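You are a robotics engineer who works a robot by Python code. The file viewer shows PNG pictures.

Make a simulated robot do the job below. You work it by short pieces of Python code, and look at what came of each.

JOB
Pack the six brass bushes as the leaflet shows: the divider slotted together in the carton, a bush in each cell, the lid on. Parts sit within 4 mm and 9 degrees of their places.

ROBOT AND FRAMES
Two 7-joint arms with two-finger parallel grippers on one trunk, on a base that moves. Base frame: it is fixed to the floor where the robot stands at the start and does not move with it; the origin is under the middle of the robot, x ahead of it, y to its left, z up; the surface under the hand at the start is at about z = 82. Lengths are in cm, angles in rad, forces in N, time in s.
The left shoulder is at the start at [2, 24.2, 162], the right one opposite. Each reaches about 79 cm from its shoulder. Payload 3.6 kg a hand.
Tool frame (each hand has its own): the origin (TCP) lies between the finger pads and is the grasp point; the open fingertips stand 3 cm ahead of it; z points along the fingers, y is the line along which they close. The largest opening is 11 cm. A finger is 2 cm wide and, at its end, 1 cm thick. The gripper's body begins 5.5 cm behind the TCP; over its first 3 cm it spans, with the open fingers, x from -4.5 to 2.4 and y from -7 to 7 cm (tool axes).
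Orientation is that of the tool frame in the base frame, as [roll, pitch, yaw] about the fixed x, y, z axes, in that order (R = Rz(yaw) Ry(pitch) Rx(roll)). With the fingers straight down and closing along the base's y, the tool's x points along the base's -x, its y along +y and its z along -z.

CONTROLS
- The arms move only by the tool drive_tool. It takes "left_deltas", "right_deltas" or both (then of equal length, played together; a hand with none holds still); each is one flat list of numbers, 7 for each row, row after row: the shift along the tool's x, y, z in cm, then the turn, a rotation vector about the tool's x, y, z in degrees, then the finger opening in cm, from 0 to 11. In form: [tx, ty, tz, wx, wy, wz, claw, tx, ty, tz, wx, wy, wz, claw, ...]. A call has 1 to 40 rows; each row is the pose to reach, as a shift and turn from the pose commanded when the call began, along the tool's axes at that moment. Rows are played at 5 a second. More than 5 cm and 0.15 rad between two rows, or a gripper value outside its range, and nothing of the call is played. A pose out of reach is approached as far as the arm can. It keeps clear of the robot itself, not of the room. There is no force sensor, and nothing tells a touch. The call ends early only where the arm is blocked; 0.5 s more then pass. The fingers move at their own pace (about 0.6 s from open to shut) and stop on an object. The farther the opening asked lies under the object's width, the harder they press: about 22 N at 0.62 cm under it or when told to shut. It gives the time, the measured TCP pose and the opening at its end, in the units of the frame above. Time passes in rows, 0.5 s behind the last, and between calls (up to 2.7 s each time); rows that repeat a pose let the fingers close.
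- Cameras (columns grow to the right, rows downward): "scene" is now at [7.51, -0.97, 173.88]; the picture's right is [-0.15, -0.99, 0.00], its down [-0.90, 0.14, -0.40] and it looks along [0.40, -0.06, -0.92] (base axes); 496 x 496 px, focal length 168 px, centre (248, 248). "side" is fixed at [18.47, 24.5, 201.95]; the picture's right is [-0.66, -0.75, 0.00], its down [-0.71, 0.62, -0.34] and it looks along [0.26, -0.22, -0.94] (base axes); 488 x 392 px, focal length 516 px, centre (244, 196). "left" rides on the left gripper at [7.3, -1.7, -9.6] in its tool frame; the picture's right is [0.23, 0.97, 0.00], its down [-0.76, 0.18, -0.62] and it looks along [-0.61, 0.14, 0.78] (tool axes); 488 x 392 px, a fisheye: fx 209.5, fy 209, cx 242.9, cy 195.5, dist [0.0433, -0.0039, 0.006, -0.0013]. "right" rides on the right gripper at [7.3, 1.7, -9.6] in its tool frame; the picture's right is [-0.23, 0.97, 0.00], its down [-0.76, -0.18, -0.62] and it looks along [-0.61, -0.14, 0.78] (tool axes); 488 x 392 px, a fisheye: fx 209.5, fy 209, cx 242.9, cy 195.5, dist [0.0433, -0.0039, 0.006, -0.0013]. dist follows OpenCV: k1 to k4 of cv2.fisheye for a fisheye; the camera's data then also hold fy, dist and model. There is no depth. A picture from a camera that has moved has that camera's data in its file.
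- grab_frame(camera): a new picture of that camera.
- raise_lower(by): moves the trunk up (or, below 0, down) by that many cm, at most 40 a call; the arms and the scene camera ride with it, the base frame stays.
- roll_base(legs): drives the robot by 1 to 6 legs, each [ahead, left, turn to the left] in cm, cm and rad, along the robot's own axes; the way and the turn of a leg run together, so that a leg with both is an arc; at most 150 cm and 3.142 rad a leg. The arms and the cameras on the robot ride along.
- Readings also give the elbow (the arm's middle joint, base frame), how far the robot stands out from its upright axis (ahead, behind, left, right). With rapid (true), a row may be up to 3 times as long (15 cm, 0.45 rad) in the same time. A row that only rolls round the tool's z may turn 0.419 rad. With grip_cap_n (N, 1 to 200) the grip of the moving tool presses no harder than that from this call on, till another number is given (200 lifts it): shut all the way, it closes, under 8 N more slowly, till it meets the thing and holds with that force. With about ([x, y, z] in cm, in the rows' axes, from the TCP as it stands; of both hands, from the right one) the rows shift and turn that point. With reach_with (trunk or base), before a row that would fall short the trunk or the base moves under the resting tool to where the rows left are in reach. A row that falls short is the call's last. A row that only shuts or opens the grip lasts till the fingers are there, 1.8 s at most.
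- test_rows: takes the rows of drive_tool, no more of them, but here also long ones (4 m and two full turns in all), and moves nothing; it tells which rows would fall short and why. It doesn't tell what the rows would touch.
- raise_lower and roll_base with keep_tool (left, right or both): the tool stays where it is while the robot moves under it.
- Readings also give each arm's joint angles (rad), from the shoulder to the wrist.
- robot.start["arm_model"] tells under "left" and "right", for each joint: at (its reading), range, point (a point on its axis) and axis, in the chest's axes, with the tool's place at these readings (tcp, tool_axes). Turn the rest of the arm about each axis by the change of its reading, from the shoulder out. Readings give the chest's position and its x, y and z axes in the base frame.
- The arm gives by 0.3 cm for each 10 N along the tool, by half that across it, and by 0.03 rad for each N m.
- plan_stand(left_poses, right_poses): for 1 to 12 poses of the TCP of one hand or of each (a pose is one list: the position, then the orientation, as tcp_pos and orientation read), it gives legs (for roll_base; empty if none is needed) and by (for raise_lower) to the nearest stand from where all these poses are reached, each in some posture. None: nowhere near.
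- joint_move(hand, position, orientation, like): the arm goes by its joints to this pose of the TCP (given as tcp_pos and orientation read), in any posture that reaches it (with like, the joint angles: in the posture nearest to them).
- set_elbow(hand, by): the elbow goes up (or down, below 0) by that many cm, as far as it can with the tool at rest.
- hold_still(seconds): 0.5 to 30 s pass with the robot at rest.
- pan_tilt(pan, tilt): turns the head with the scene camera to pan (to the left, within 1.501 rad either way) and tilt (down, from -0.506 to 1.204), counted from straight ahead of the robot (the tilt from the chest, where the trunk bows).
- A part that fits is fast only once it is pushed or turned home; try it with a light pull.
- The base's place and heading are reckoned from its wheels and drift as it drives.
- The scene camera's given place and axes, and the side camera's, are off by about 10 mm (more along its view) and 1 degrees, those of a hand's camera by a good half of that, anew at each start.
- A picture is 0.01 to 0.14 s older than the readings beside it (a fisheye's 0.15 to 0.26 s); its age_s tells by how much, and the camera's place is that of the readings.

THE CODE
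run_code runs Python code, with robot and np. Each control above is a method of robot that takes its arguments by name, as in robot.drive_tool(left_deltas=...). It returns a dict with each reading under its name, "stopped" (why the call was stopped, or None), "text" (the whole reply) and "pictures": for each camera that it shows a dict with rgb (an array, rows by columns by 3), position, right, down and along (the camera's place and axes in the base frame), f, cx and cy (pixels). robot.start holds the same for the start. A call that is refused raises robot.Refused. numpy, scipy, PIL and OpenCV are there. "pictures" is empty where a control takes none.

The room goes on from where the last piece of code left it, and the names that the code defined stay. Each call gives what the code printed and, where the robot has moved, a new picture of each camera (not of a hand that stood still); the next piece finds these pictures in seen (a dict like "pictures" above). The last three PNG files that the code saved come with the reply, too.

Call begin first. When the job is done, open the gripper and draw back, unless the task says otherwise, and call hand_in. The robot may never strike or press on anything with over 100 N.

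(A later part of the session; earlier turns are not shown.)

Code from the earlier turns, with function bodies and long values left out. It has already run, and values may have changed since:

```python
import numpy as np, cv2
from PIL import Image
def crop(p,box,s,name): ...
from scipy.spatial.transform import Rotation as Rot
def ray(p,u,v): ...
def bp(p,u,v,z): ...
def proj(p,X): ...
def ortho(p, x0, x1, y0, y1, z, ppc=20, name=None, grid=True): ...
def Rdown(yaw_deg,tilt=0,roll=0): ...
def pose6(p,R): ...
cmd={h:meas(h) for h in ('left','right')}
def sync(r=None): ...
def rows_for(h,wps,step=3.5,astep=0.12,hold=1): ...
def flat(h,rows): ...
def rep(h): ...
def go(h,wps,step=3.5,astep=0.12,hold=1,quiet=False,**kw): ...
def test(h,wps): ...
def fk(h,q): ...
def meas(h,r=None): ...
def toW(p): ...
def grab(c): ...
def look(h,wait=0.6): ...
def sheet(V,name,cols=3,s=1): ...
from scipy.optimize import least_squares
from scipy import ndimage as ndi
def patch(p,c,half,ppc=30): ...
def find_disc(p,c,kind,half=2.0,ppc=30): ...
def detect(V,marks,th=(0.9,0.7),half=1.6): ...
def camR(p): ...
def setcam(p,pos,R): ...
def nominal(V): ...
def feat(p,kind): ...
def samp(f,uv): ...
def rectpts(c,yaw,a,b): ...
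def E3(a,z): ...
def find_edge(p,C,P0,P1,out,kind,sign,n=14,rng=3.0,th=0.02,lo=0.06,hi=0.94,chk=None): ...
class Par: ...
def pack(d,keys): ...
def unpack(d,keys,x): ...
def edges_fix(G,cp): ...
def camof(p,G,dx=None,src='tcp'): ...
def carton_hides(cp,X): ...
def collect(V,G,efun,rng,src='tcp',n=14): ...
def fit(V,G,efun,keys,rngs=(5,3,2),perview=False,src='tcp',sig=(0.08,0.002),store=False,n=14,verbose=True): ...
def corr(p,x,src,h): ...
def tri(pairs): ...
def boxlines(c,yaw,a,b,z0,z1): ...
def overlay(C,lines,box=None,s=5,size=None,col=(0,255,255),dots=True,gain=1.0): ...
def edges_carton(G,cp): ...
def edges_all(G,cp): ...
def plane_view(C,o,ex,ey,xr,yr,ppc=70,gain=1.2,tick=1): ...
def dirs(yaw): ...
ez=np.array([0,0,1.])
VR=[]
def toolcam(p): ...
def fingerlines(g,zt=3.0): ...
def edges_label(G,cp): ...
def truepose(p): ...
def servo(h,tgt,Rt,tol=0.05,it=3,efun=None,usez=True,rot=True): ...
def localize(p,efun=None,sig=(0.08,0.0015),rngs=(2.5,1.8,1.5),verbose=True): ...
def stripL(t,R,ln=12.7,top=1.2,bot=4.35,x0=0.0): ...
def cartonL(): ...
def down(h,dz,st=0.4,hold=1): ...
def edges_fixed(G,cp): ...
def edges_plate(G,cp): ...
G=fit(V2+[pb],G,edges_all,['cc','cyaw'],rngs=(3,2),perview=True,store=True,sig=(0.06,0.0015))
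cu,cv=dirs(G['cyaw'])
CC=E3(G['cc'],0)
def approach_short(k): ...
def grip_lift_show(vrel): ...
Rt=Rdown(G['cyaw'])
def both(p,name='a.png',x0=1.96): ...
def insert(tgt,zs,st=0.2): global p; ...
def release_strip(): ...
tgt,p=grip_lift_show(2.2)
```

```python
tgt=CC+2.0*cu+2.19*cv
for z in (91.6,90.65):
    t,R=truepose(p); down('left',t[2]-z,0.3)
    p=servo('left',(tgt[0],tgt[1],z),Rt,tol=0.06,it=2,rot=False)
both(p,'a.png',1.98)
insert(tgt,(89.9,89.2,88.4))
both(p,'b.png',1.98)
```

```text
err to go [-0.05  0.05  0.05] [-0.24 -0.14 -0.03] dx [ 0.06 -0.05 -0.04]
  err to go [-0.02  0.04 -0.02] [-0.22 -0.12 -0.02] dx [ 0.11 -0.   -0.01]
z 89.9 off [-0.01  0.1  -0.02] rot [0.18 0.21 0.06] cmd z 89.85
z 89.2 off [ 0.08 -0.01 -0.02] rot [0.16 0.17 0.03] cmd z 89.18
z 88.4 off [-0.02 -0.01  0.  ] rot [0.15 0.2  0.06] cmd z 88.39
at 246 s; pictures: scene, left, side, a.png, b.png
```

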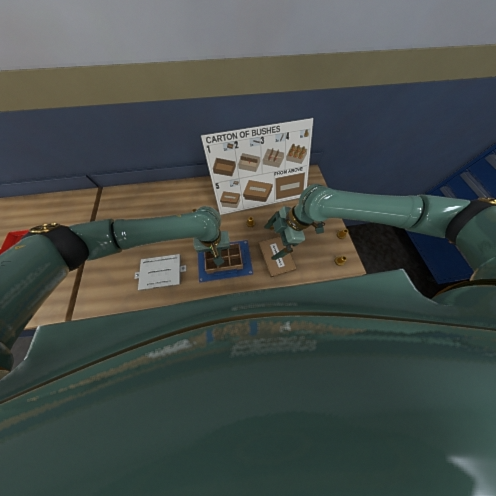

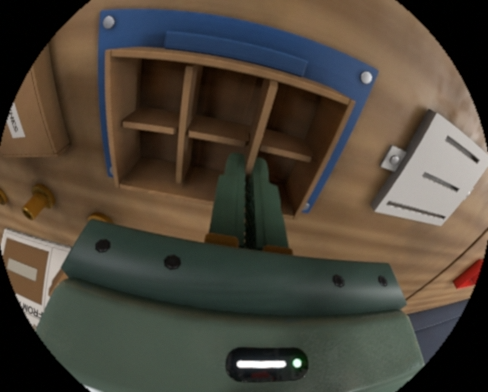

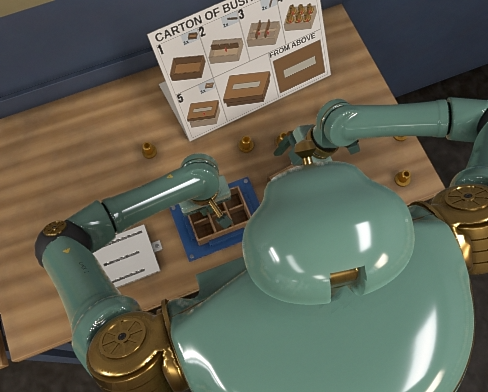

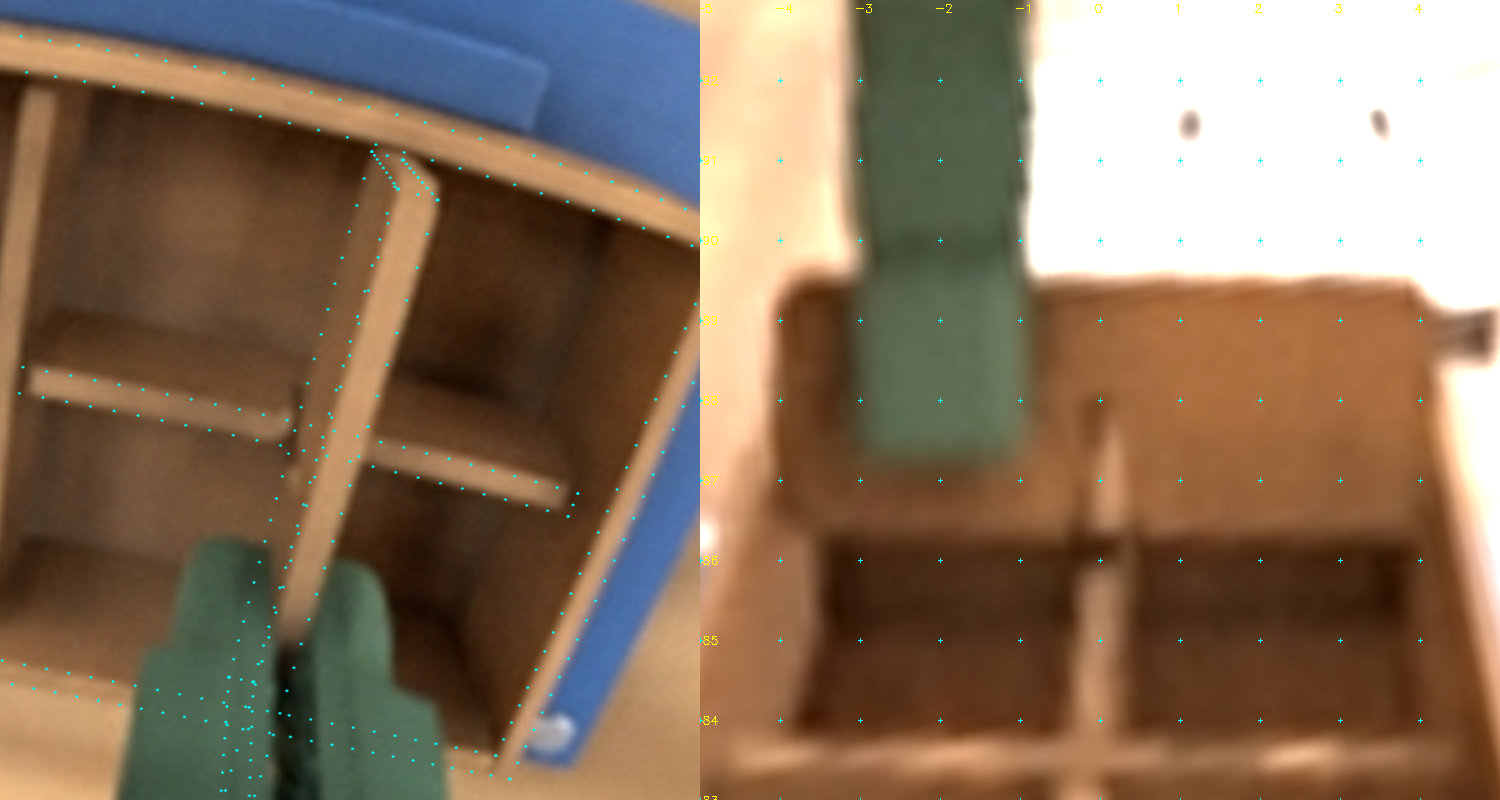

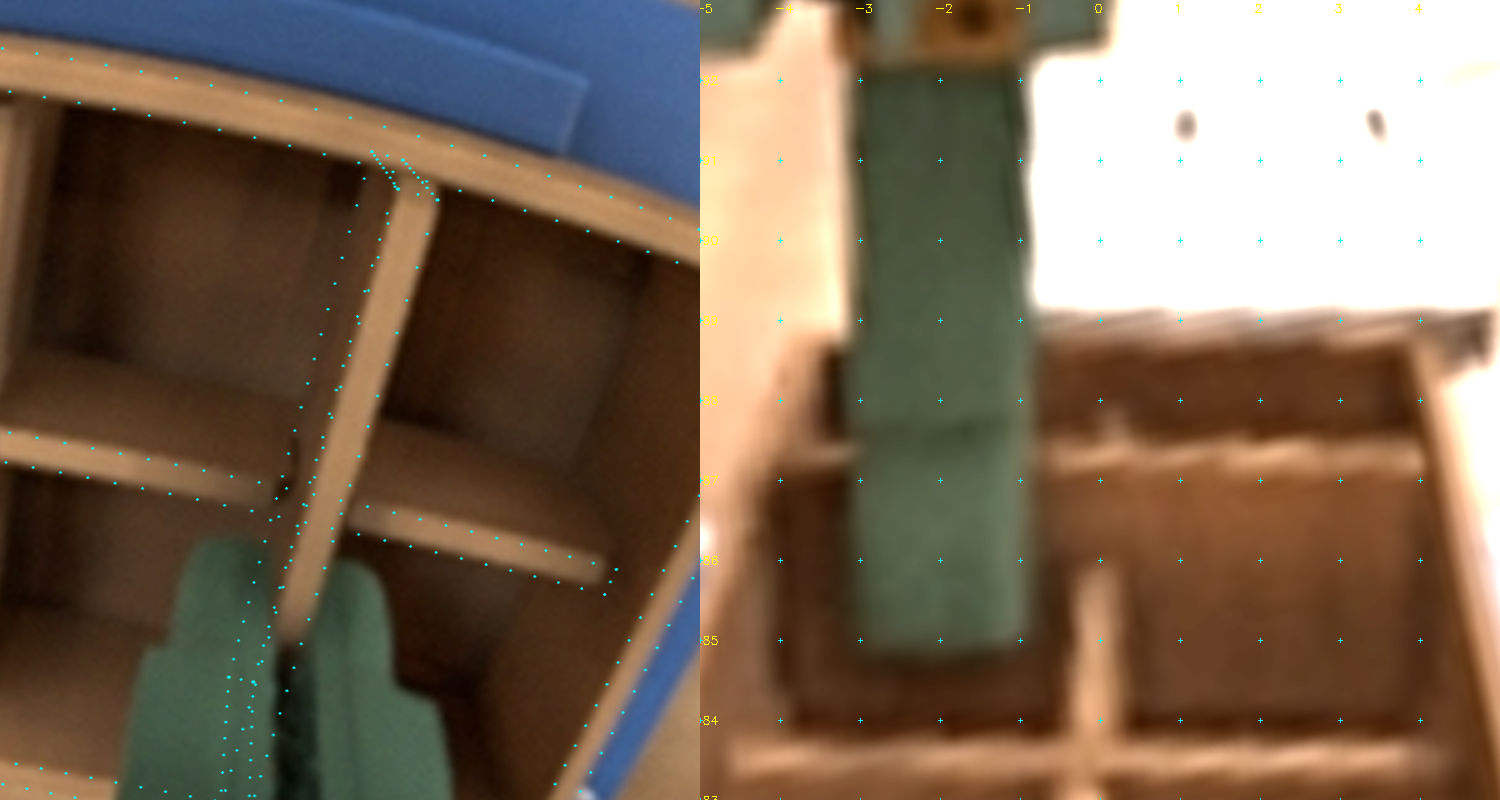

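```python
insert(tgt,(87.7,87.3,87.1,86.98))
both(p,'a.png',1.98)
t,R=truepose(p)
if t[2]<87.3: q=release_strip()
```

```text
z 87.7 off [ 0.03 -0.06 -0.01] rot [0.15 0.2  0.07] cmd z 87.69
z 87.3 off [-0.02 -0.05 -0.07] rot [0.15 0.26 0.07] cmd z 87.3
z 87.1 off [-0.02 -0.05  0.08] rot [0.11 0.29 0.11] cmd z 87.17
z 86.98 off [-0.02 -0.03  0.18] rot [-0.12  0.22  0.14] cmd z 86.97
held up
vis pose [47.58 24.73 95.1 ] vis-cmd [ 0.06  0.06 -0.01] rot [0.06 0.04 0.24] dx [ 0.02 -0.08  0.01] [-0.04  0.06  0.01] n 243 res 0.42
at 257 s; pictures: scene, left, side, a.png, b.png
```

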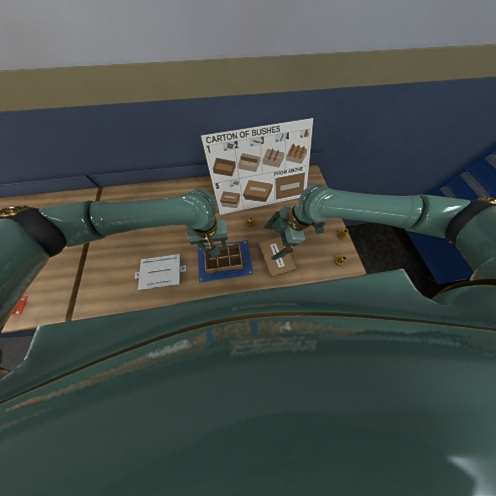

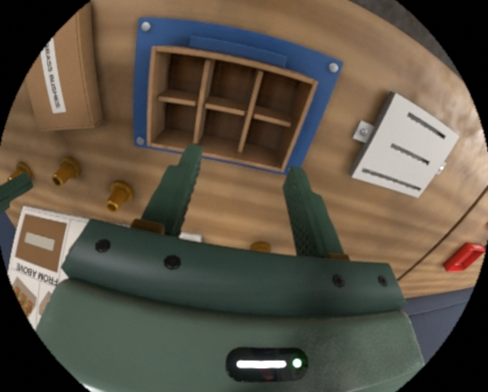

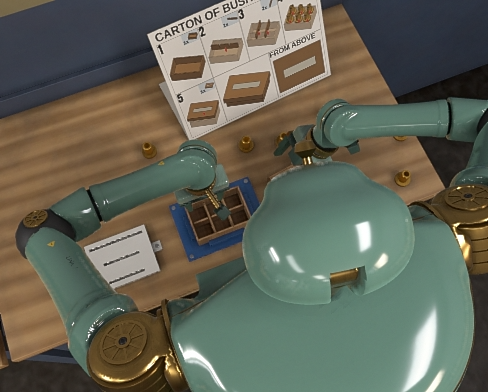

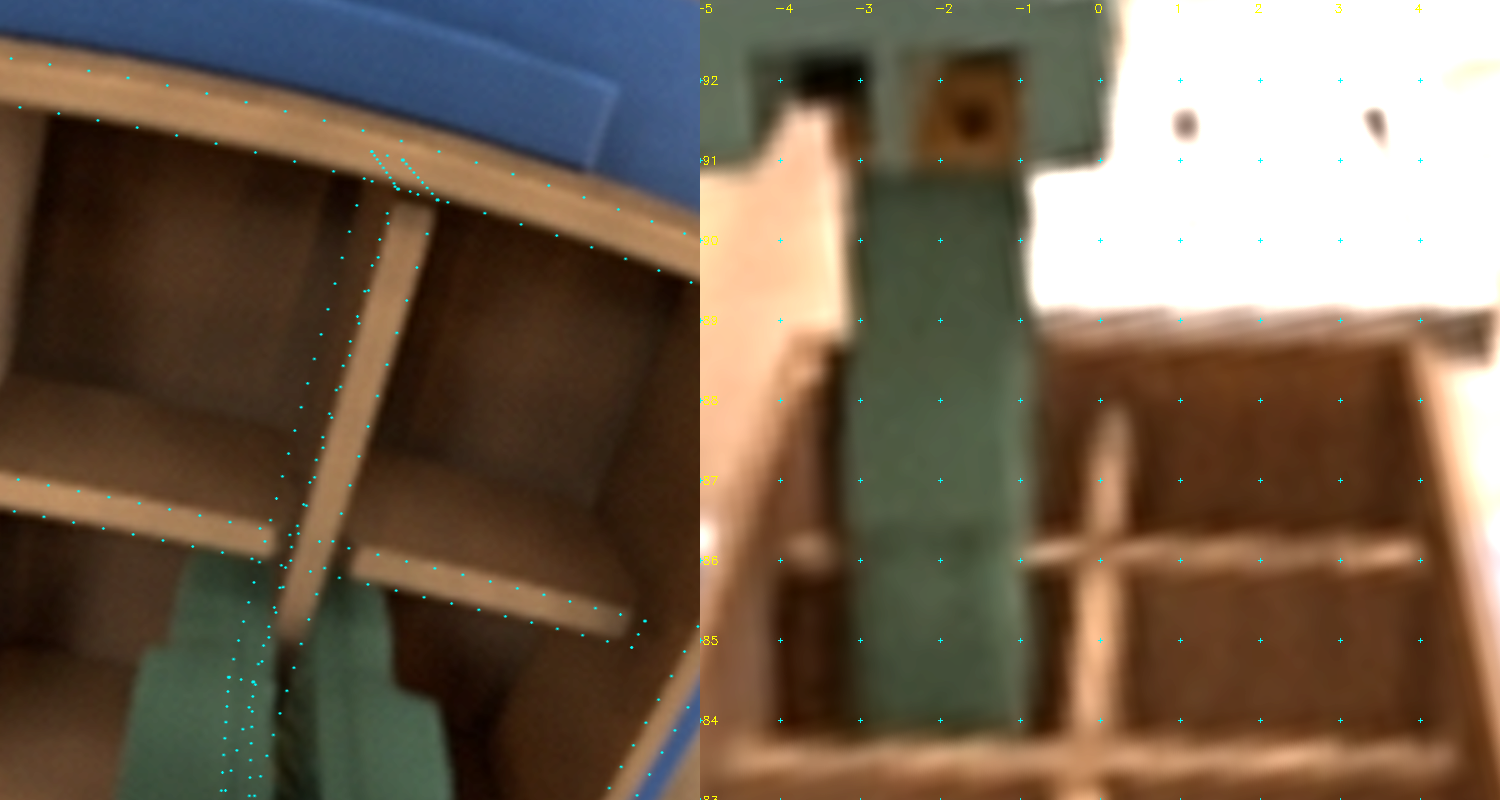

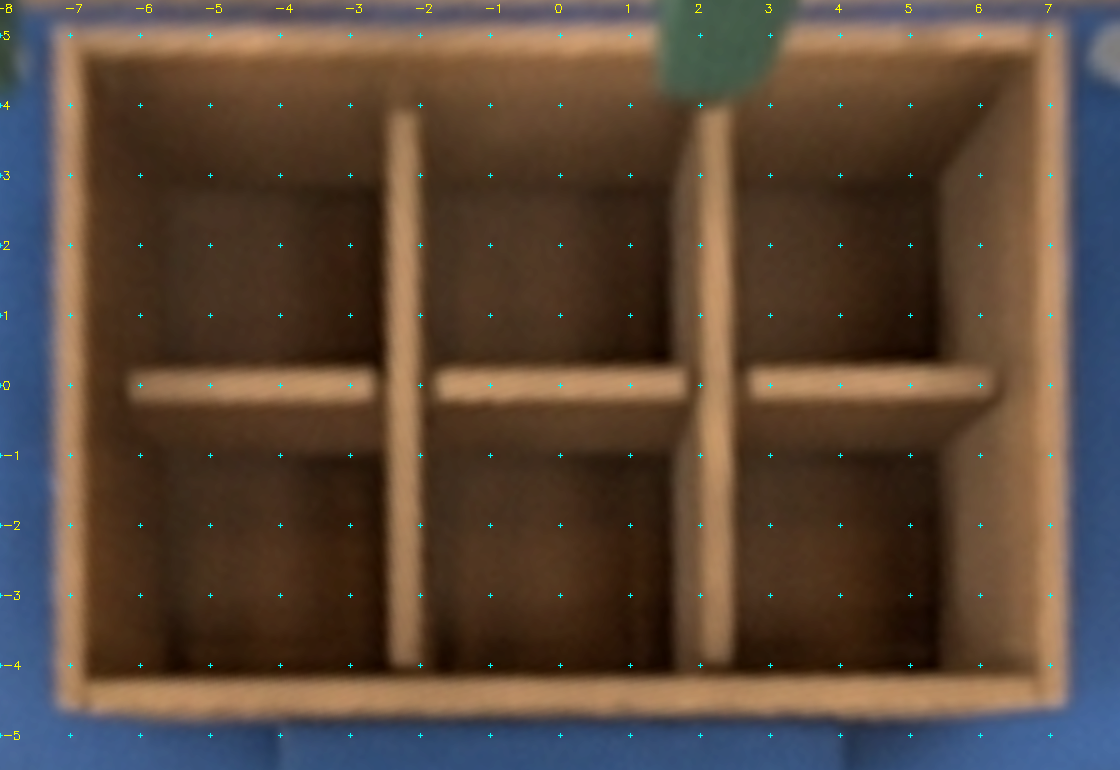

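```python
go('left',[((46,34,99),Rdown(-45),9.),((45.6,42,96),Rdown(-90,-25))],astep=0.14)
BU=dict(rf=1.9,tf=0.5,rn=1.1,h=3.7)
def bush_contour(C,c,B=BU,z0=82.03,Rb=np.eye(3)):
    # silhouette samples in bush coordinates: (kind,angle,height fraction)
    an=np.linspace(0,2*np.pi,48,endpoint=False); c=np.array([c[0],c[1],z0])
    S_=[('f',a,k) for a in an for k in (0,1)]+[('n',a,1) for a in an]
    cp=Rb.T@(C['position']-c); d=np.hypot(*cp[:2]); a0=np.arctan2(cp[1],cp[0])
    if d>B['rn']+0.3:
        da=np.arccos(B['rn']/d); S_+=[('n',a0+s*da,k) for s in (-1,1) for k in np.linspace(0,1,14)]
    X=bush_pts(S_,B)@Rb.T+c; uv=proj(C,X)
    hulls=[]
    for kd in 'fn':
        Y=bush_pts([(kd,a,k) for a in np.linspace(0,2*np.pi,96) for k in (0,1)],B)@Rb.T+c
        hulls.append(cv2.convexHull(proj(C,Y).astype(np.float32)))
    out=[]
    for s,q in zip(S_,uv):
        own,oth=(hulls if s[0]=='f' else hulls[::-1])
        D=lambda H,a: cv2.pointPolygonTest(H,(float(a[0]),float(a[1])),True)
        if D(own,q)<0.15 and D(oth,q)<-1.5:
            g=np.array([D(own,q-[.7,0])-D(own,q+[.7,0]),D(own,q-[0,.7])-D(own,q+[0,.7])]); out.append((s,q,g/np.linalg.norm(g)))
    return out
def bush_pts(S_,B):
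    o=[]
    for kd,a,k in S_:
        r=B['rf'] if kd=='f' else B['rn']; z=k*B['tf'] if kd=='f' else B['tf']+k*(B['h']-0.08-B['tf'])
        o.append((r*np.cos(a),r*np.sin(a),z))
    return np.array(o)
def brass(p):
    if 'f_br' not in p:
        im=cv2.GaussianBlur(p['rgb'].astype(np.float32),(0,0),0.5); p['f_br']=(im[...,1]-im[...,2])/(im[...,1]+im[...,2]+10)
    return p['f_br']
def bush_obs(p,C,c,B,z0,rng,Rb=np.eye(3)):
    f=brass(p); g=feat(p,'green'); d=np.arange(-rng-1,rng+1.01,0.1); out=[]
    for s,q,n in bush_contour(C,c,B,z0,Rb):
        pts=q+d[:,None]*n; tg=np.array([-n[1],n[0]])
        if not(5<q[0]<483 and 5<q[1]<387) or samp(g,q[None])[0]>0: continue
        pr=sum(samp(f,pts+k*tg) for k in (-.8,0,.8))/3
        gr=-ndi.gaussian_filter1d(pr,5,order=1)*10; m=gr[10:-10].argmax()+10
        if 10<m<len(d)-11 and gr[m]>0.03: out.append((s,pts[m],n))
    return out
def fit_bush(PC,c,free=(),z0=82.03,B=BU,rngs=(6,3,2),verbose=True):
    B=dict(B); c=np.array(c[:2],float)
    for rng in rngs:
        O=[bush_obs(p,C,c,B,z0,rng) for p,C in PC]
        def f(x):
            b=dict(B); b.update(zip(free,x[2:])); zz=b.get('z0',z0)
            return np.concatenate([((proj(C,bush_pts([a[0] for a in o],b)+[x[0],x[1],zz])-np.array([a[1] for a in o]))*np.array([a[2] for a in o])).sum(1) for (p,C),o in zip(PC,O) if o])
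        s=least_squares(f,np.r_[c,[B.get(k,z0) for k in free]],loss='cauchy',f_scale=0.5); c=s.x[:2]; B.update(zip(free,s.x[2:])); z0=B.get('z0',z0)
    if verbose: print('bush',c.round(2),{k:round(float(B[k]),2) for k in free},'n',len(s.fun),'med',np.median(abs(s.fun)).round(2))
    return c,B
def bushL(c,z0=82.03,B=BU):
    L=[]; an=np.linspace(0,2*np.pi,13)
    for r,z in ((B['rf'],0),(B['rf'],B['tf']),(B['rn'],B['h'])):
        P=[np.array([c[0]+r*np.cos(a),c[1]+r*np.sin(a),z0+z]) for a in np.linspace(0,2*np.pi,25)]
        L+=[(a,a+1e-3) for a in P]
    return L
BP={1:(61.3,9.15),2:(58.7,-0.1),3:(61.5,-13.3),4:(49.3,-28.7),5:(38.0,-23.5),6:(69.2,32.5)}
go('right',[((50,3,97),Rdown(40,-10),6.),((56,2,93),Rdown(0))],astep=0.14)
pa=look('right'); localize(pa)
go('right',[((58.7,-0.1,91),Rdown(0),5.)],step=1.5)
pb=look('right'); localize(pb)
PC=[(q,camof(q,G)) for q in (pa,pb,VR[11],VR[5],VR[9],VR[2])]
c,B=fit_bush(PC,BP[2],free=('rf','tf','rn','h'))
sheet([overlay(C,bushL(c,B=B),size=450,gain=1.2) for q,C in PC],'a.png',3)
```

```text
left pos [45.65 42.07 96.06] err [0.05 0.07 0.06] rot err deg [ 0.25 -0.19 -0.01] gap 8.97 t 259.6
right pos [55.89  2.09 92.99] err [-0.11  0.09 -0.01] rot err deg [-0.03  0.   -0.14] gap 5.93 t 262.8
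vis pose [55.8   1.99 93.01] vis-cmd [-0.2  -0.01  0.01] rot [-0.02 -0.01 -0.06] dx [-0.04 -0.02 -0.01] [-0.01  0.01  0.02] n 22 res 0.17
right pos [ 5.875e+01 -4.000e-02  9.095e+01] err [ 0.05  0.06 -0.05] rot err deg [-0.03  0.11 -0.03] gap 4.95 t 264.4
vis pose [ 5.862e+01 -2.000e-02  9.098e+01] vis-cmd [-0.08  0.08 -0.02] rot [-0.02  0.06 -0.01] dx [-0.03 -0.05 -0.03] [-0.02  0.    0.02] n 9 res 0.27
bush [ 5.851e+01 -2.000e-02] {'rf': 1.87, 'tf': 0.67, 'rn': 0.61, 'h': 3.98} n 435 med 0.38
at 265 s; pictures: scene, right, left, side, a.png
```

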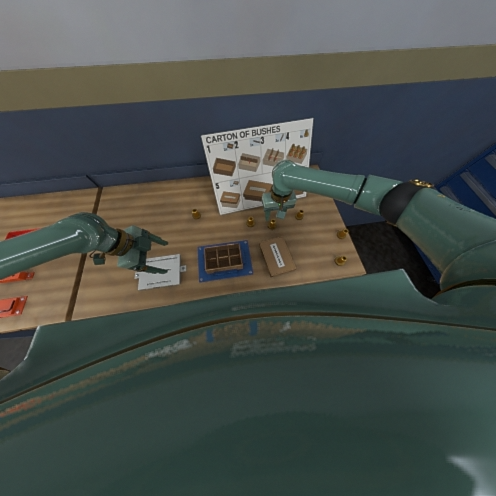

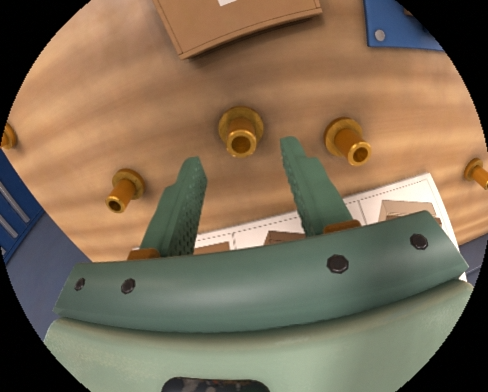

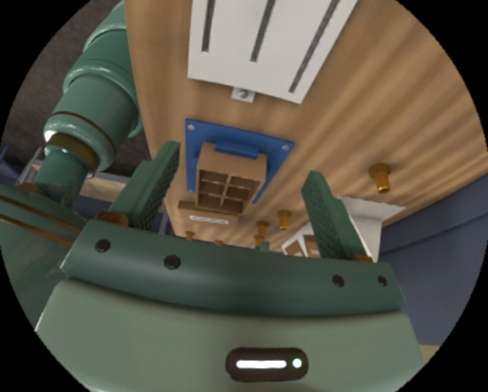

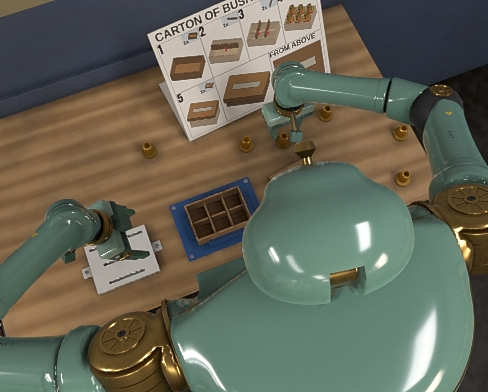

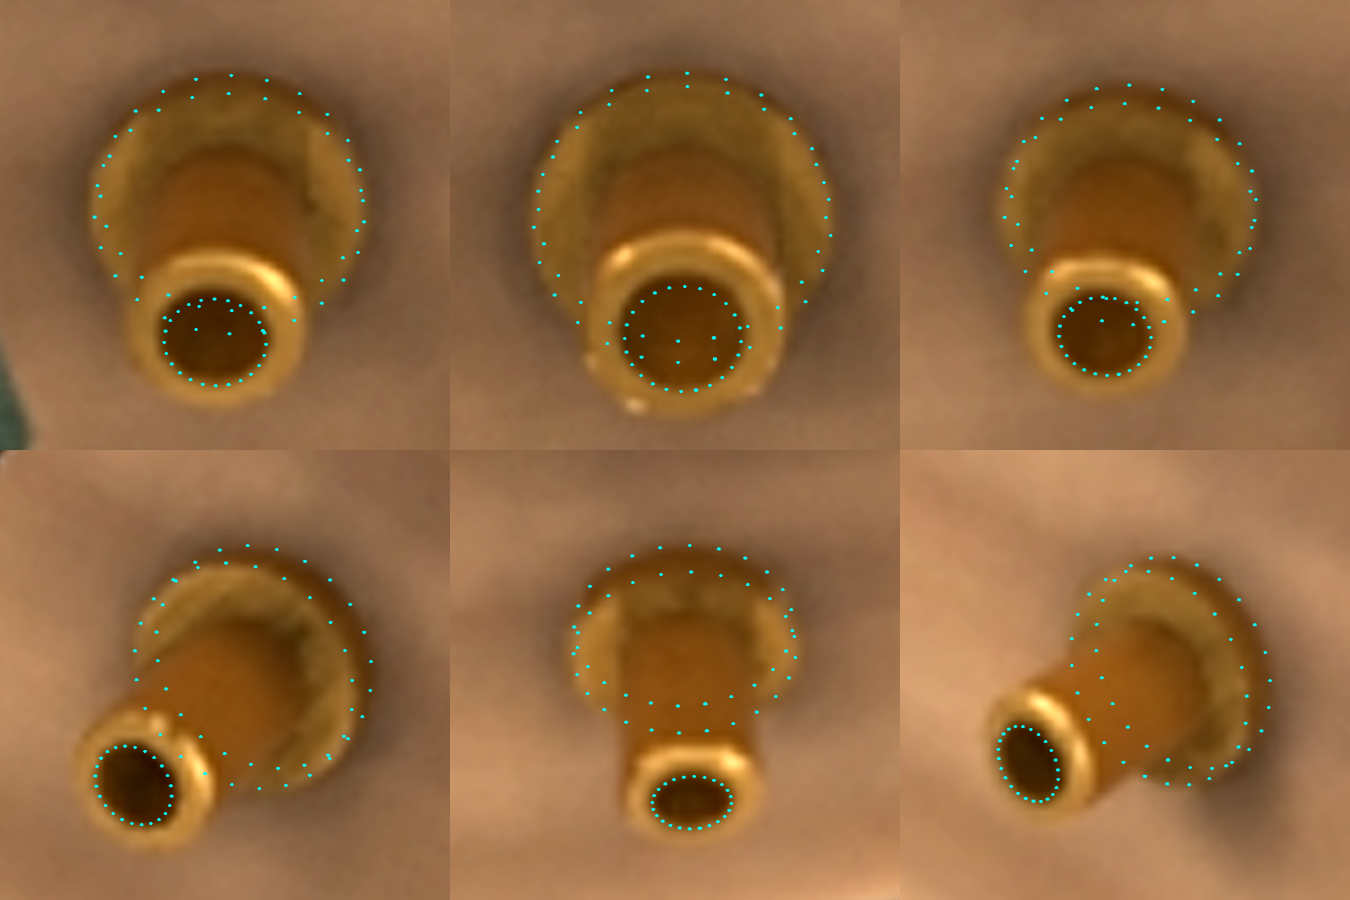

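```python
BU=dict(rf=1.88,tf=0.6,rn=1.1,h=3.85,rb=0.64)
def bush_pts(S_,B):
    o=[]
    for kd,a,k in S_:
        r={'f':B['rf'],'n':B['rn'],'b':B['rb']}[kd]; z={'f':k*B['tf'],'n':B['tf']+k*(B['h']-B['tf']),'b':B['h']}[kd]
        o.append((r*np.cos(a),r*np.sin(a),z))
    return np.array(o)
def bush_obs(p,C,c,B,z0,rng,Rb=np.eye(3),bore=True):
    g=feat(p,'green'); d=np.arange(-rng-1,rng+1.01,0.1); out=[]
    cand=[a for a in bush_contour(C,c,B,z0,Rb) if a[0][0]=='f']
    if bore:
        S_=[('b',a,1) for a in np.linspace(0,2*np.pi,24,endpoint=False)]; o=np.array([c[0],c[1],z0])
        uv=proj(C,bush_pts(S_,B)@Rb.T+o); tg=np.roll(uv,-1,0)-np.roll(uv,1,0); n=np.stack([tg[:,1],-tg[:,0]],1); n/=np.linalg.norm(n,axis=1)[:,None]
        n*=np.sign(((uv-uv.mean(0))*n).sum(1))[:,None]; cand+=list(zip(S_,uv,n))
    for s,q,n in cand:
        f=-brass(p) if s[0]=='f' else np.log(feat(p,'lum'))*0.3
        pts=q+d[:,None]*n; tg=np.array([-n[1],n[0]])
        if not(5<q[0]<483 and 5<q[1]<387) or samp(g,q[None])[0]>0: continue
        pr=sum(samp(f,pts+k*tg) for k in (-.8,0,.8))/3
        gr=ndi.gaussian_filter1d(pr,5,order=1)*10; m=gr[10:-10].argmax()+10
        if 10<m<len(d)-11 and gr[m]>0.025: out.append((s,pts[m],n))
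    return out
c,B=fit_bush(PC,BP[2],free=('rf','tf','rb','h'),B=BU,rngs=(4,3,2))
for x in PC: fit_bush([x],BP[2],B=B,rngs=(4,3,2))
sheet([overlay(C,bushL(c,B=B),size=450,gain=1.2) for q,C in PC],'a.png',3)
```

```text
bush [ 5.847e+01 -1.000e-02] {'rf': 1.84, 'tf': 0.71, 'rb': 0.64, 'h': 3.92} n 376 med 0.39
bush [ 5.845e+01 -2.000e-02] {} n 63 med 0.1
bush [58.43 -0.  ] {} n 61 med 0.39
bush [58.48 -0.07] {} n 63 med 0.1
bush [5.853e+01 3.000e-02] {} n 64 med 0.28
bush [ 5.855e+01 -1.000e-02] {} n 64 med 0.3
bush [5.852e+01 1.000e-02] {} n 63 med 0.22
at 265 s; pictures: a.png
```

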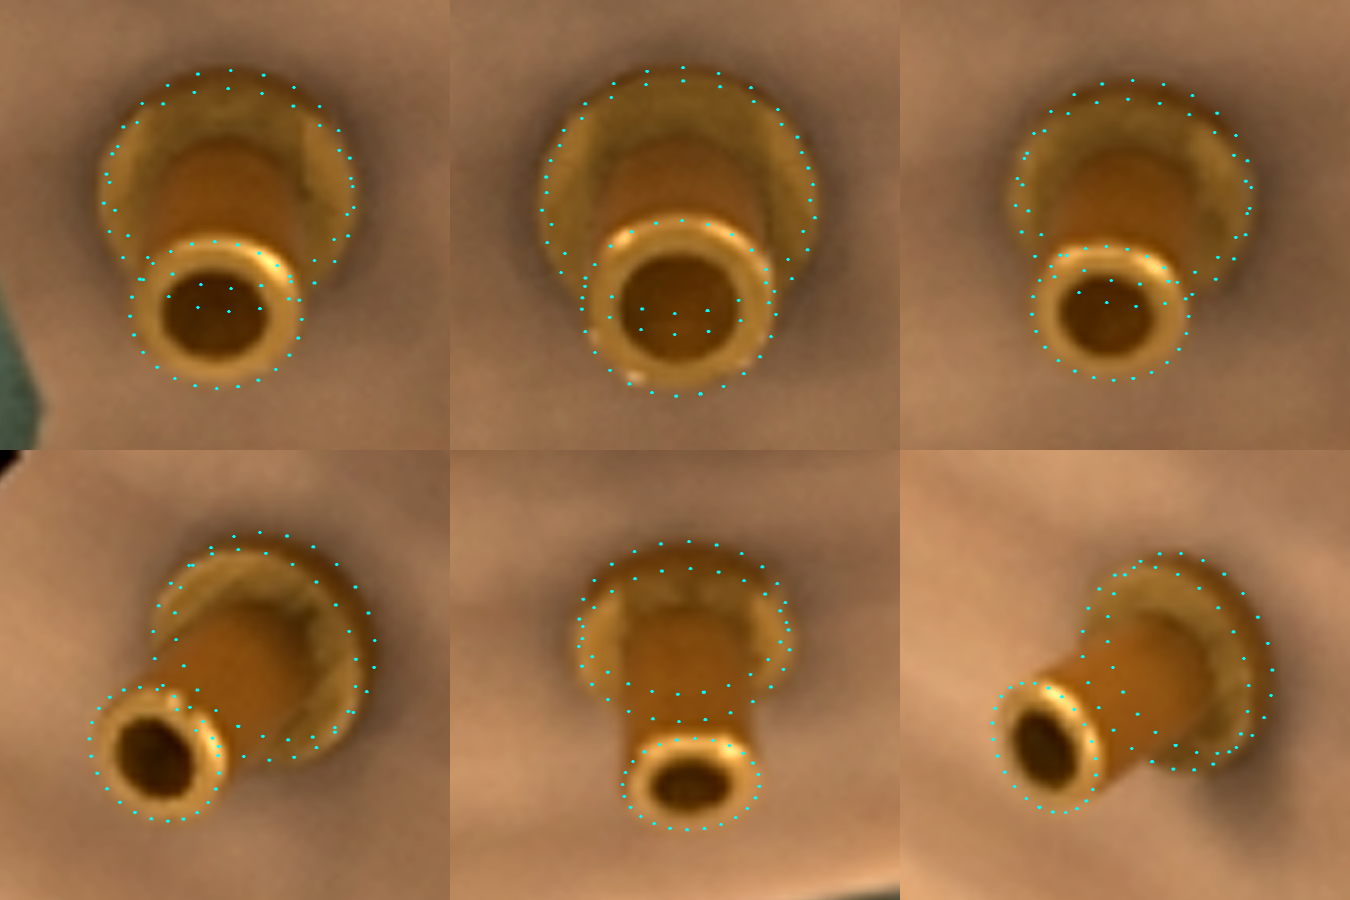

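```python
BU=dict(B); BU['rf']=1.86; BU['h']=3.9
R0d=Rdown(0)
def handcam(p):
    T=toolcam(p); return setcam(p,R0d@T['position'],R0d@camR(T))
def center_on_bush(h,c,z,tol,it=3):
    for k in range(it+1):
        p=look(h); t,R=localize(p,verbose=False)
        c,_=fit_bush([(p,camof(p,G))],c,B=BU,rngs=(7,3,2),verbose=False)
        e=np.r_[c-(t+R[:,2]*2.55)[:2],z-t[2]]; print('  bush',c.round(2),'to go',e.round(2),'tilt',np.degrees(R[:2,2]).round(2))
        assert abs(e).max()<1.0
        if (abs(e[:2]).max()<tol and abs(e[2])<0.1) or k==it: break
        go(h,[(cmd[h][0]+0.85*e,None)],quiet=True)
    return p,c
def inhand(p,off=(0,0),z0=-5.97,free=()):
    return fit_bush([(p,handcam(p))],off,z0=z0,B=BU,rngs=(5,3,2),free=free)
def pick_bush(h,c,lift=7.5):
    p,c=center_on_bush(h,c,91,0.12,1)
    t,R=truepose(p); down(h,t[2]-88,0.75)
    p,c=center_on_bush(h,c,88,0.05)
    t,R=truepose(p); z0=82.03-t[2]
    go(h,[(None,None,3.0)],hold=1,quiet=True)
    go(h,[(None,None,0.0)],hold=5,grip_cap_n=6,quiet=True)
    go(h,[(None,None,0.0)],hold=2,grip_cap_n=20)
    p0=look(h); inhand(p0,z0=z0)
    pc=cmd[h][0]
    go(h,[(pc+[0,0,1],None,None,0.5),(pc+[0,0,lift],None,None,1.5)],quiet=True)
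    p1=look(h); off,_=inhand(p1,z0=z0); print('gap',p1['gap'],'z0',z0)
    sheet([overlay(camof(p,G),bushL(c,B=BU),box=(190,90,300,200),s=4,gain=1.2)]+[overlay(handcam(q),bushL(off,z0,BU),box=(190,90,300,200),s=4,gain=1.2) for q in (p0,p1)],'a.png',3)
    return off,z0
off,z0=pick_bush('right',c)
```

```text
bush [ 5.845e+01 -2.000e-02] to go [-0.17  0.01  0.02] tilt [-0.06 -0.02]
  bush [ 5.845e+01 -3.000e-02] to go [-0.07 -0.05 -0.07] tilt [-0.01 -0.04]
  bush [5.849e+01 1.000e-02] to go [-0.1  -0.03  0.02] tilt [-0.04 -0.02]
  bush [ 5.847e+01 -1.000e-02] to go [-0.02  0.06 -0.03] tilt [-0.04  0.02]
  bush [ 5.846e+01 -5.000e-02] to go [0.04 0.   0.01] tilt [-0.01  0.  ]
right pos [ 5.856e+01 -4.000e-02  8.804e+01] err [0.1  0.03 0.1 ] rot err deg [-0.03  0.17  0.03] gap 2.13 t 274.8
bush [ 0.02 -0.01] {} n 48 med 0.4
bush [0.05 0.01] {} n 46 med 0.21
gap 2.13 z0 -5.960600153517859
at 278 s; pictures: scene, right, side, a.png
```

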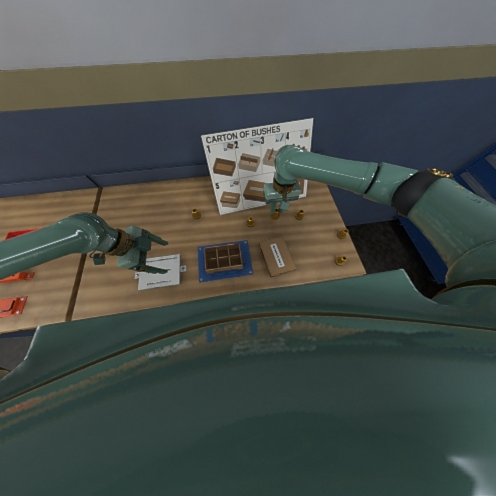

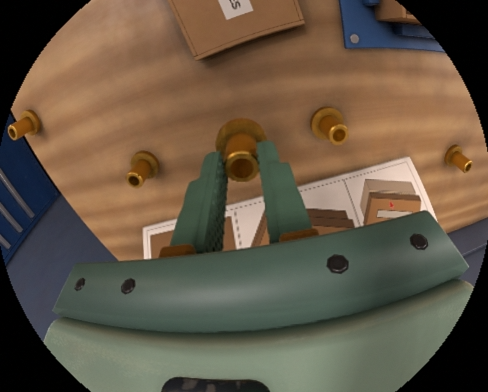

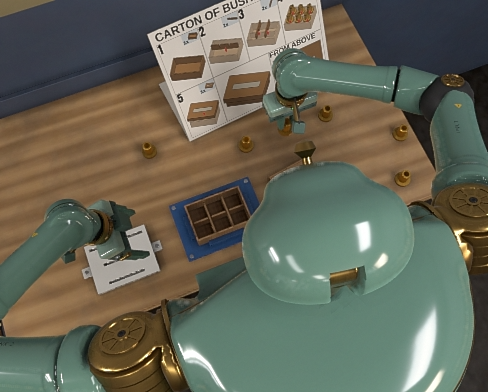

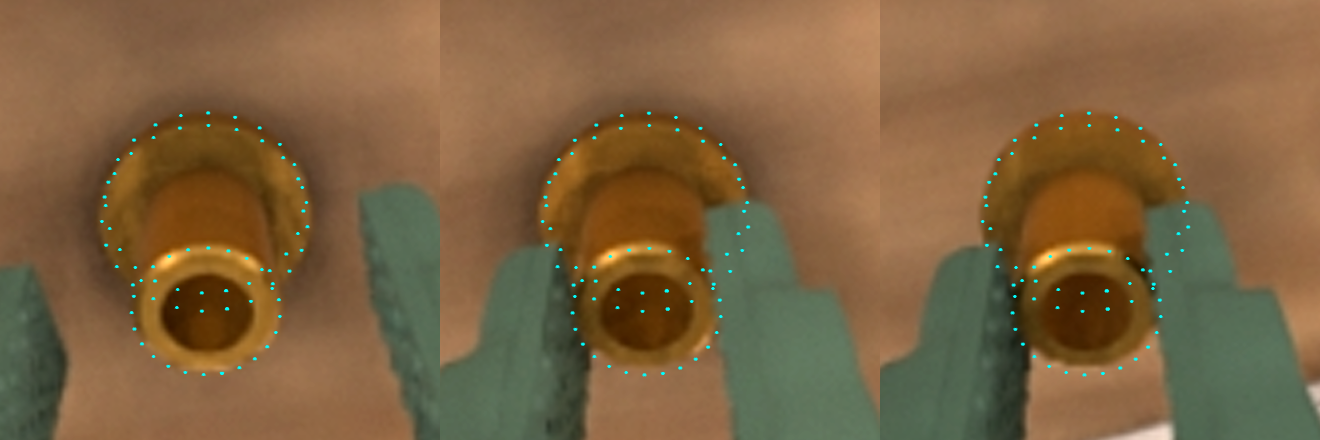

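```python
CU={'far':2.24,'near':-2.21}; CV={'L':4.45,'M':-0.01,'R':-4.46}
def divL():
    return boxlines(CC+0.03*cu,G['cyaw'],0.4,12.7,82.8,86.0)[0::3]+boxlines(CC+2.22*cv,G['cyaw'],8.25,0.4,82.8,86.0)[0::3]+boxlines(CC-2.24*cv,G['cyaw'],8.25,0.4,82.8,86.0)[0::3]
def view2(h,p,off,z0,name='a.png'):
    o='left' if h=='right' else 'right'
    t,R=truepose(p); b=t+R@R0d.T@np.r_[off,z0]; q=grab(o); localize(q,verbose=False)
    L=bushL(b,b[2],BU)+divL()+cartonL()
    A=proj(camof(q,G),b+[0,0,1]).astype(int)
    sheet([overlay(camof(p,G),L,box=(180,65,310,195),s=5.4,gain=1.5),overlay(camof(q,G),L,box=(A[0]-45,A[1]-45,A[0]+45,A[1]+45),s=7.8,gain=1.5)],name,2)
def over_cell(h,a,b,off,z0,via=()):
    global p,Rt
    Rt=Rdown(G['cyaw']); tgt=CC+(CU[a]-off[0])*cu+(CV[b]-off[1])*cv
    go(h,list(via)+[((tgt[0],tgt[1],cmd[h][0][2]),Rt),((tgt[0],tgt[1],88.0-z0),None,None,1.0)],step=2.5,quiet=True)
    p=servo(h,(tgt[0],tgt[1],88.0-z0),Rt,tol=0.1,it=1)
    t,R=truepose(p); down(h,t[2]-(87.2-z0),0.3)
    p=servo(h,(tgt[0],tgt[1],87.2-z0),Rt,tol=0.05,it=2,rot=False)
    return tgt
def insert(h,tgt,zs,st=0.2):
    global p
    for z in zs:
        t,R=truepose(p); e=tgt-(t+R[:,2]*5.0); e[2]=0
        e=np.where(abs(e)>0.03,e*0.6,0)
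        go(h,[(cmd[h][0]+e+[0,0,z-t[2]],None,None,st)],quiet=True)
        p=look(h); t,R=localize(p,verbose=False)
        print('z',round(z,2),'off',(t-E3(tgt,z)).round(2),'foot off',(t+R[:,2]*5.0-tgt)[:2].round(2),'rot',Rot.from_matrix(R@Rt.T).as_rotvec(degrees=True).round(2),'cmd z',cmd[h][0][2].round(2))
        if t[2]-z>0.17: print('held up'); return False
    return True
tgt=over_cell('right','far','M',off,z0)
inhand(p,off,z0)
view2('right',p,off,z0,'a.png')
insert('right',tgt,(86.3-z0,))
view2('right',p,off,z0,'b.png')
```

```text
err to go [ 0. -0.  0.] [-0.4  -0.2   0.09] dx [ 0.05 -0.04  0.01]
  err to go [ 0.03 -0.08 -0.04] [0.2  0.14 0.11] dx [0.06 0.06 0.02]
  err to go [ 0.02  0.   -0.07] [0.26 0.16 0.11] dx [ 0.03 -0.06  0.16]
  err to go [-0.03 -0.01 -0.01] [0.26 0.12 0.11] dx [ 0.04 -0.1   0.  ]
bush [-0.03  0.04] {} n 44 med 1.17
z 92.26 off [-0.05  0.03 -0.04] foot off [-0.04  0.  ] rot [-0.29 -0.12 -0.13] cmd z 92.15
at 287 s; pictures: scene, right, side, a.png, b.png
```

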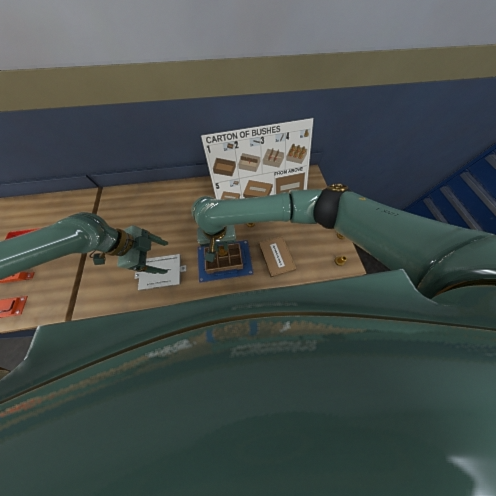

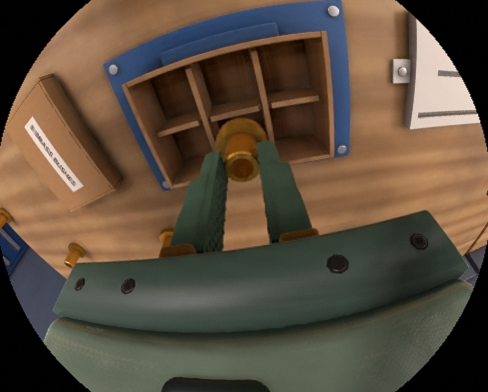

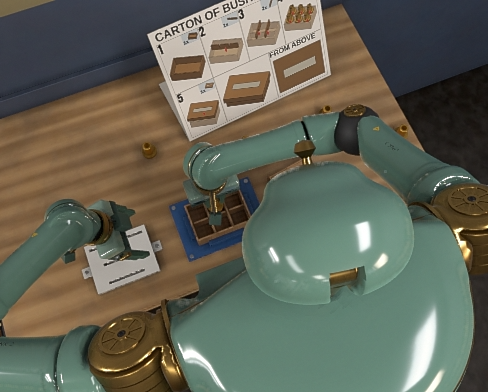

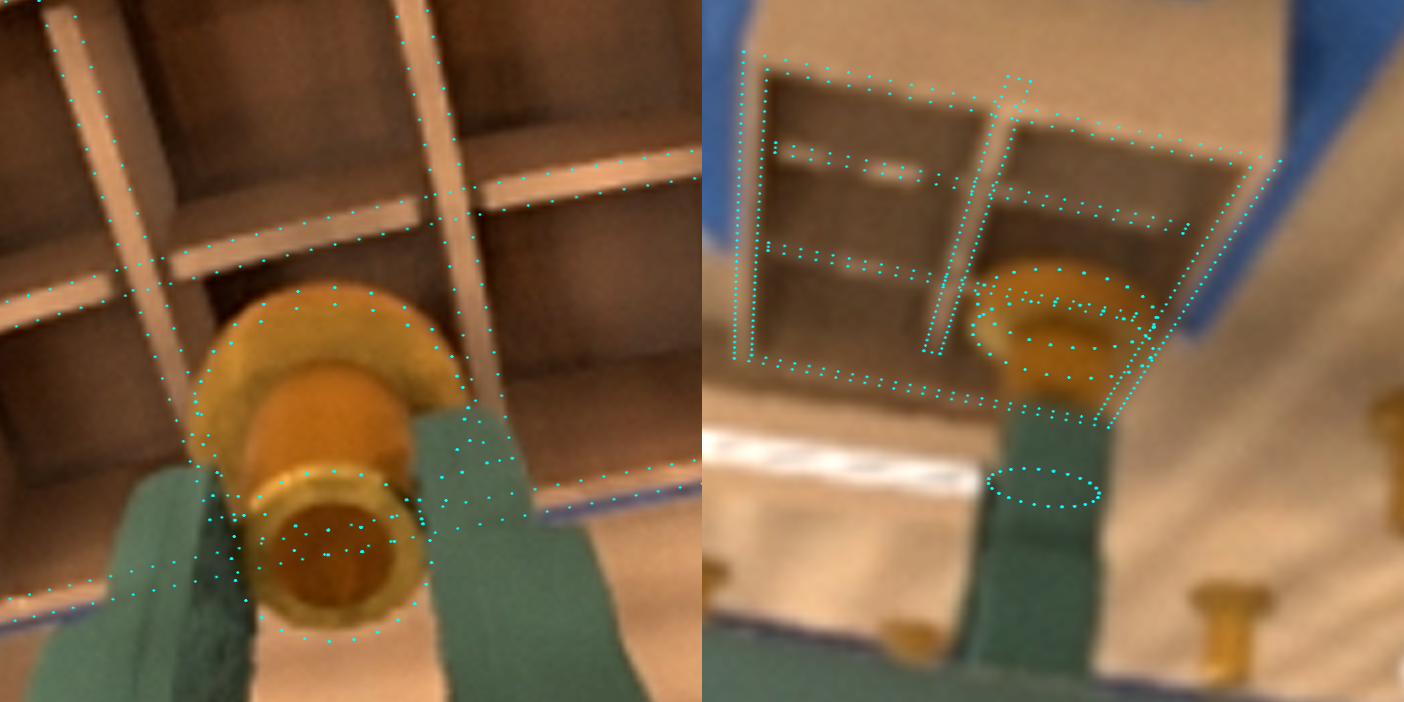

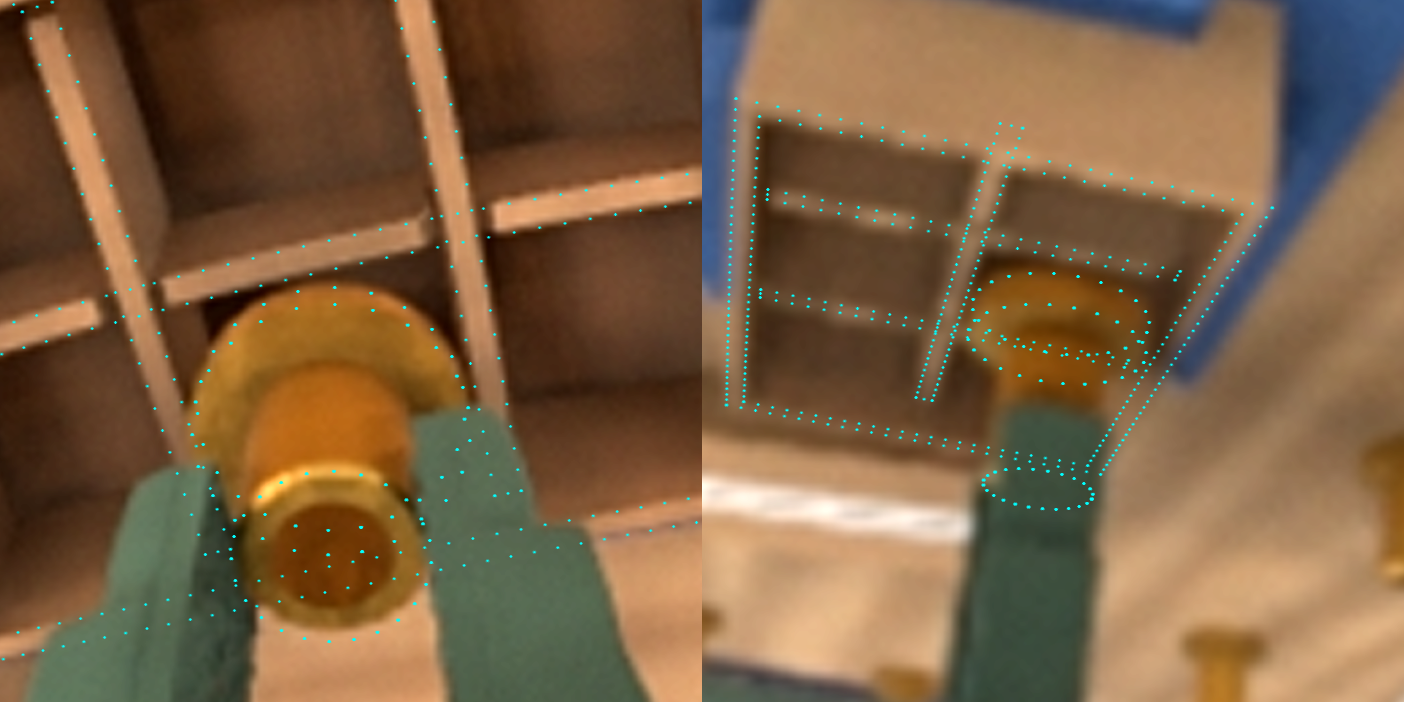

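```python
ok=insert('right',tgt,(85.6-z0,84.8-z0,90.0,89.15),0.25)
view2('right',p,off,z0,'a.png')
```

```text
z 91.56 off [-0.02  0.06  0.11] foot off [-0.01  0.04] rot [-0.24 -0.12 -0.1 ] cmd z 91.49
z 90.76 off [ 0.02  0.   -0.06] foot off [ 0.03 -0.02] rot [-0.3  -0.11 -0.12] cmd z 90.58
z 90.0 off [ 0.04 -0.06  0.03] foot off [ 0.04 -0.09] rot [-0.32 -0.09 -0.14] cmd z 89.88
z 89.15 off [-0.08  0.13  0.12] foot off [-0.07  0.1 ] rot [-0.29 -0.1  -0.1 ] cmd z 89.01
at 294 s; pictures: scene, right, side, a.png
```

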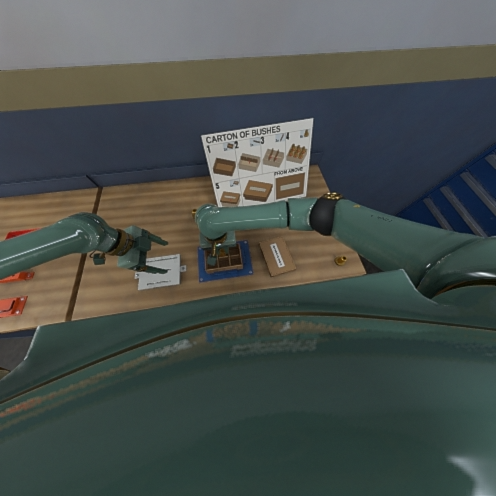

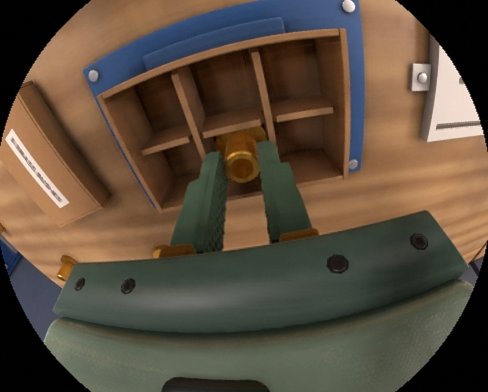

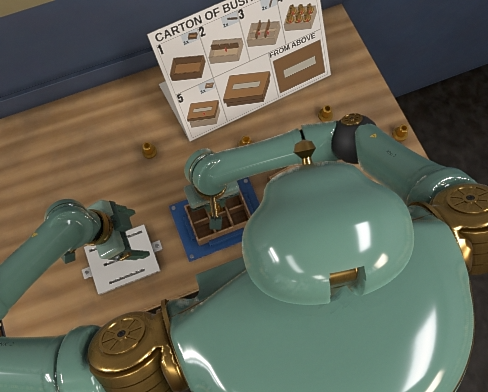

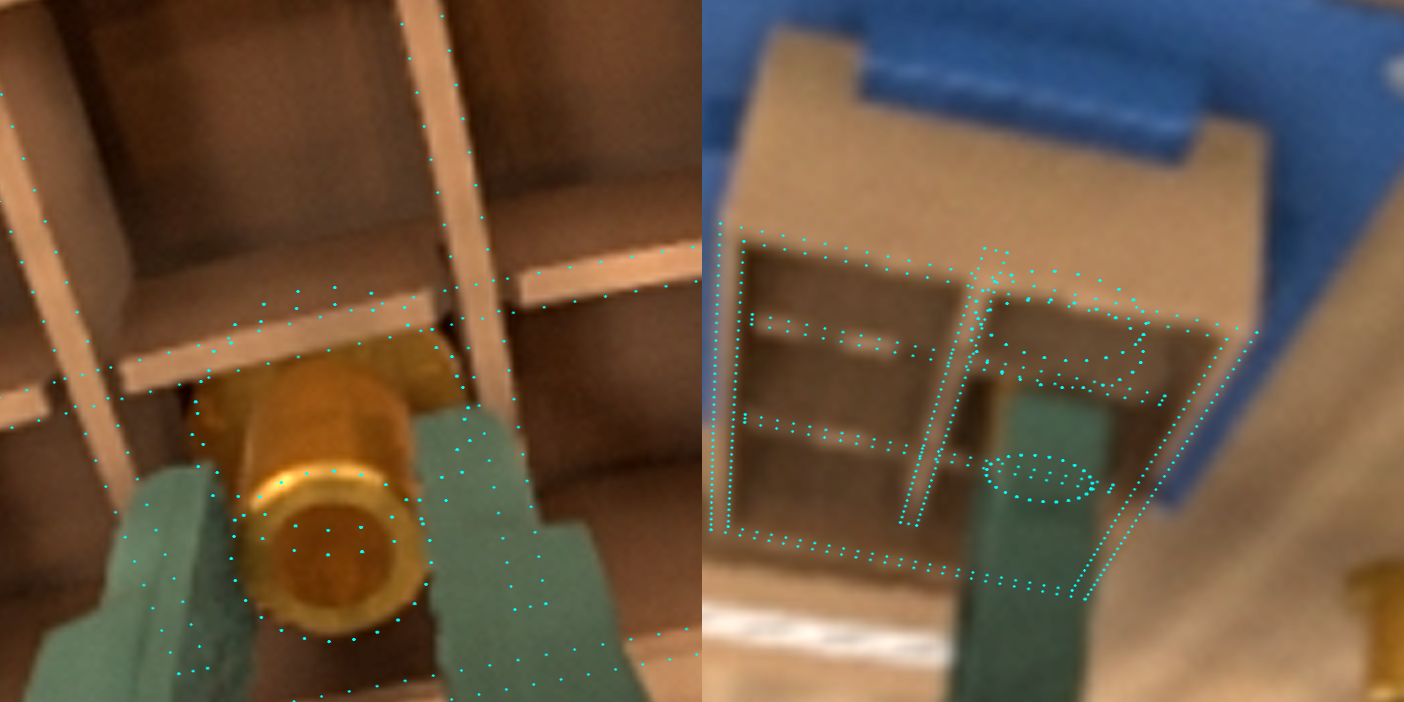

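```python
def release_bush(h,a,b):
    go(h,[(None,None,2.7)],hold=3,grip_cap_n=4,quiet=True)
    go(h,[(None,None,3.2)],hold=1,quiet=True)
    z=cmd[h][0]
    go(h,[(z+[0,0,2],None,None,0.7),((z[0]+1.5,z[1],95.5),None,7.0,2)],quiet=True)
    q=look(h); localize(q)
    c=CC+CU[a]*cu+CV[b]*cv
    im=plane_view(camof(q,G),CC+ez*86.65,-cv,cu,(-8,8),(-5.5,5.5),60,gain=1.4)
    Image.fromarray(im).save('b.png')
    return q
q=release_bush('right','far','M')
```

```text
vis pose [49.25 22.42 95.65] vis-cmd [-0.06 -0.01  0.15] rot [ 0.19  0.04 -0.18] dx [ 0.06 -0.09 -0.02] [0.07 0.11 0.03] n 233 res 0.42
at 298 s; pictures: scene, right, side, b.png
```

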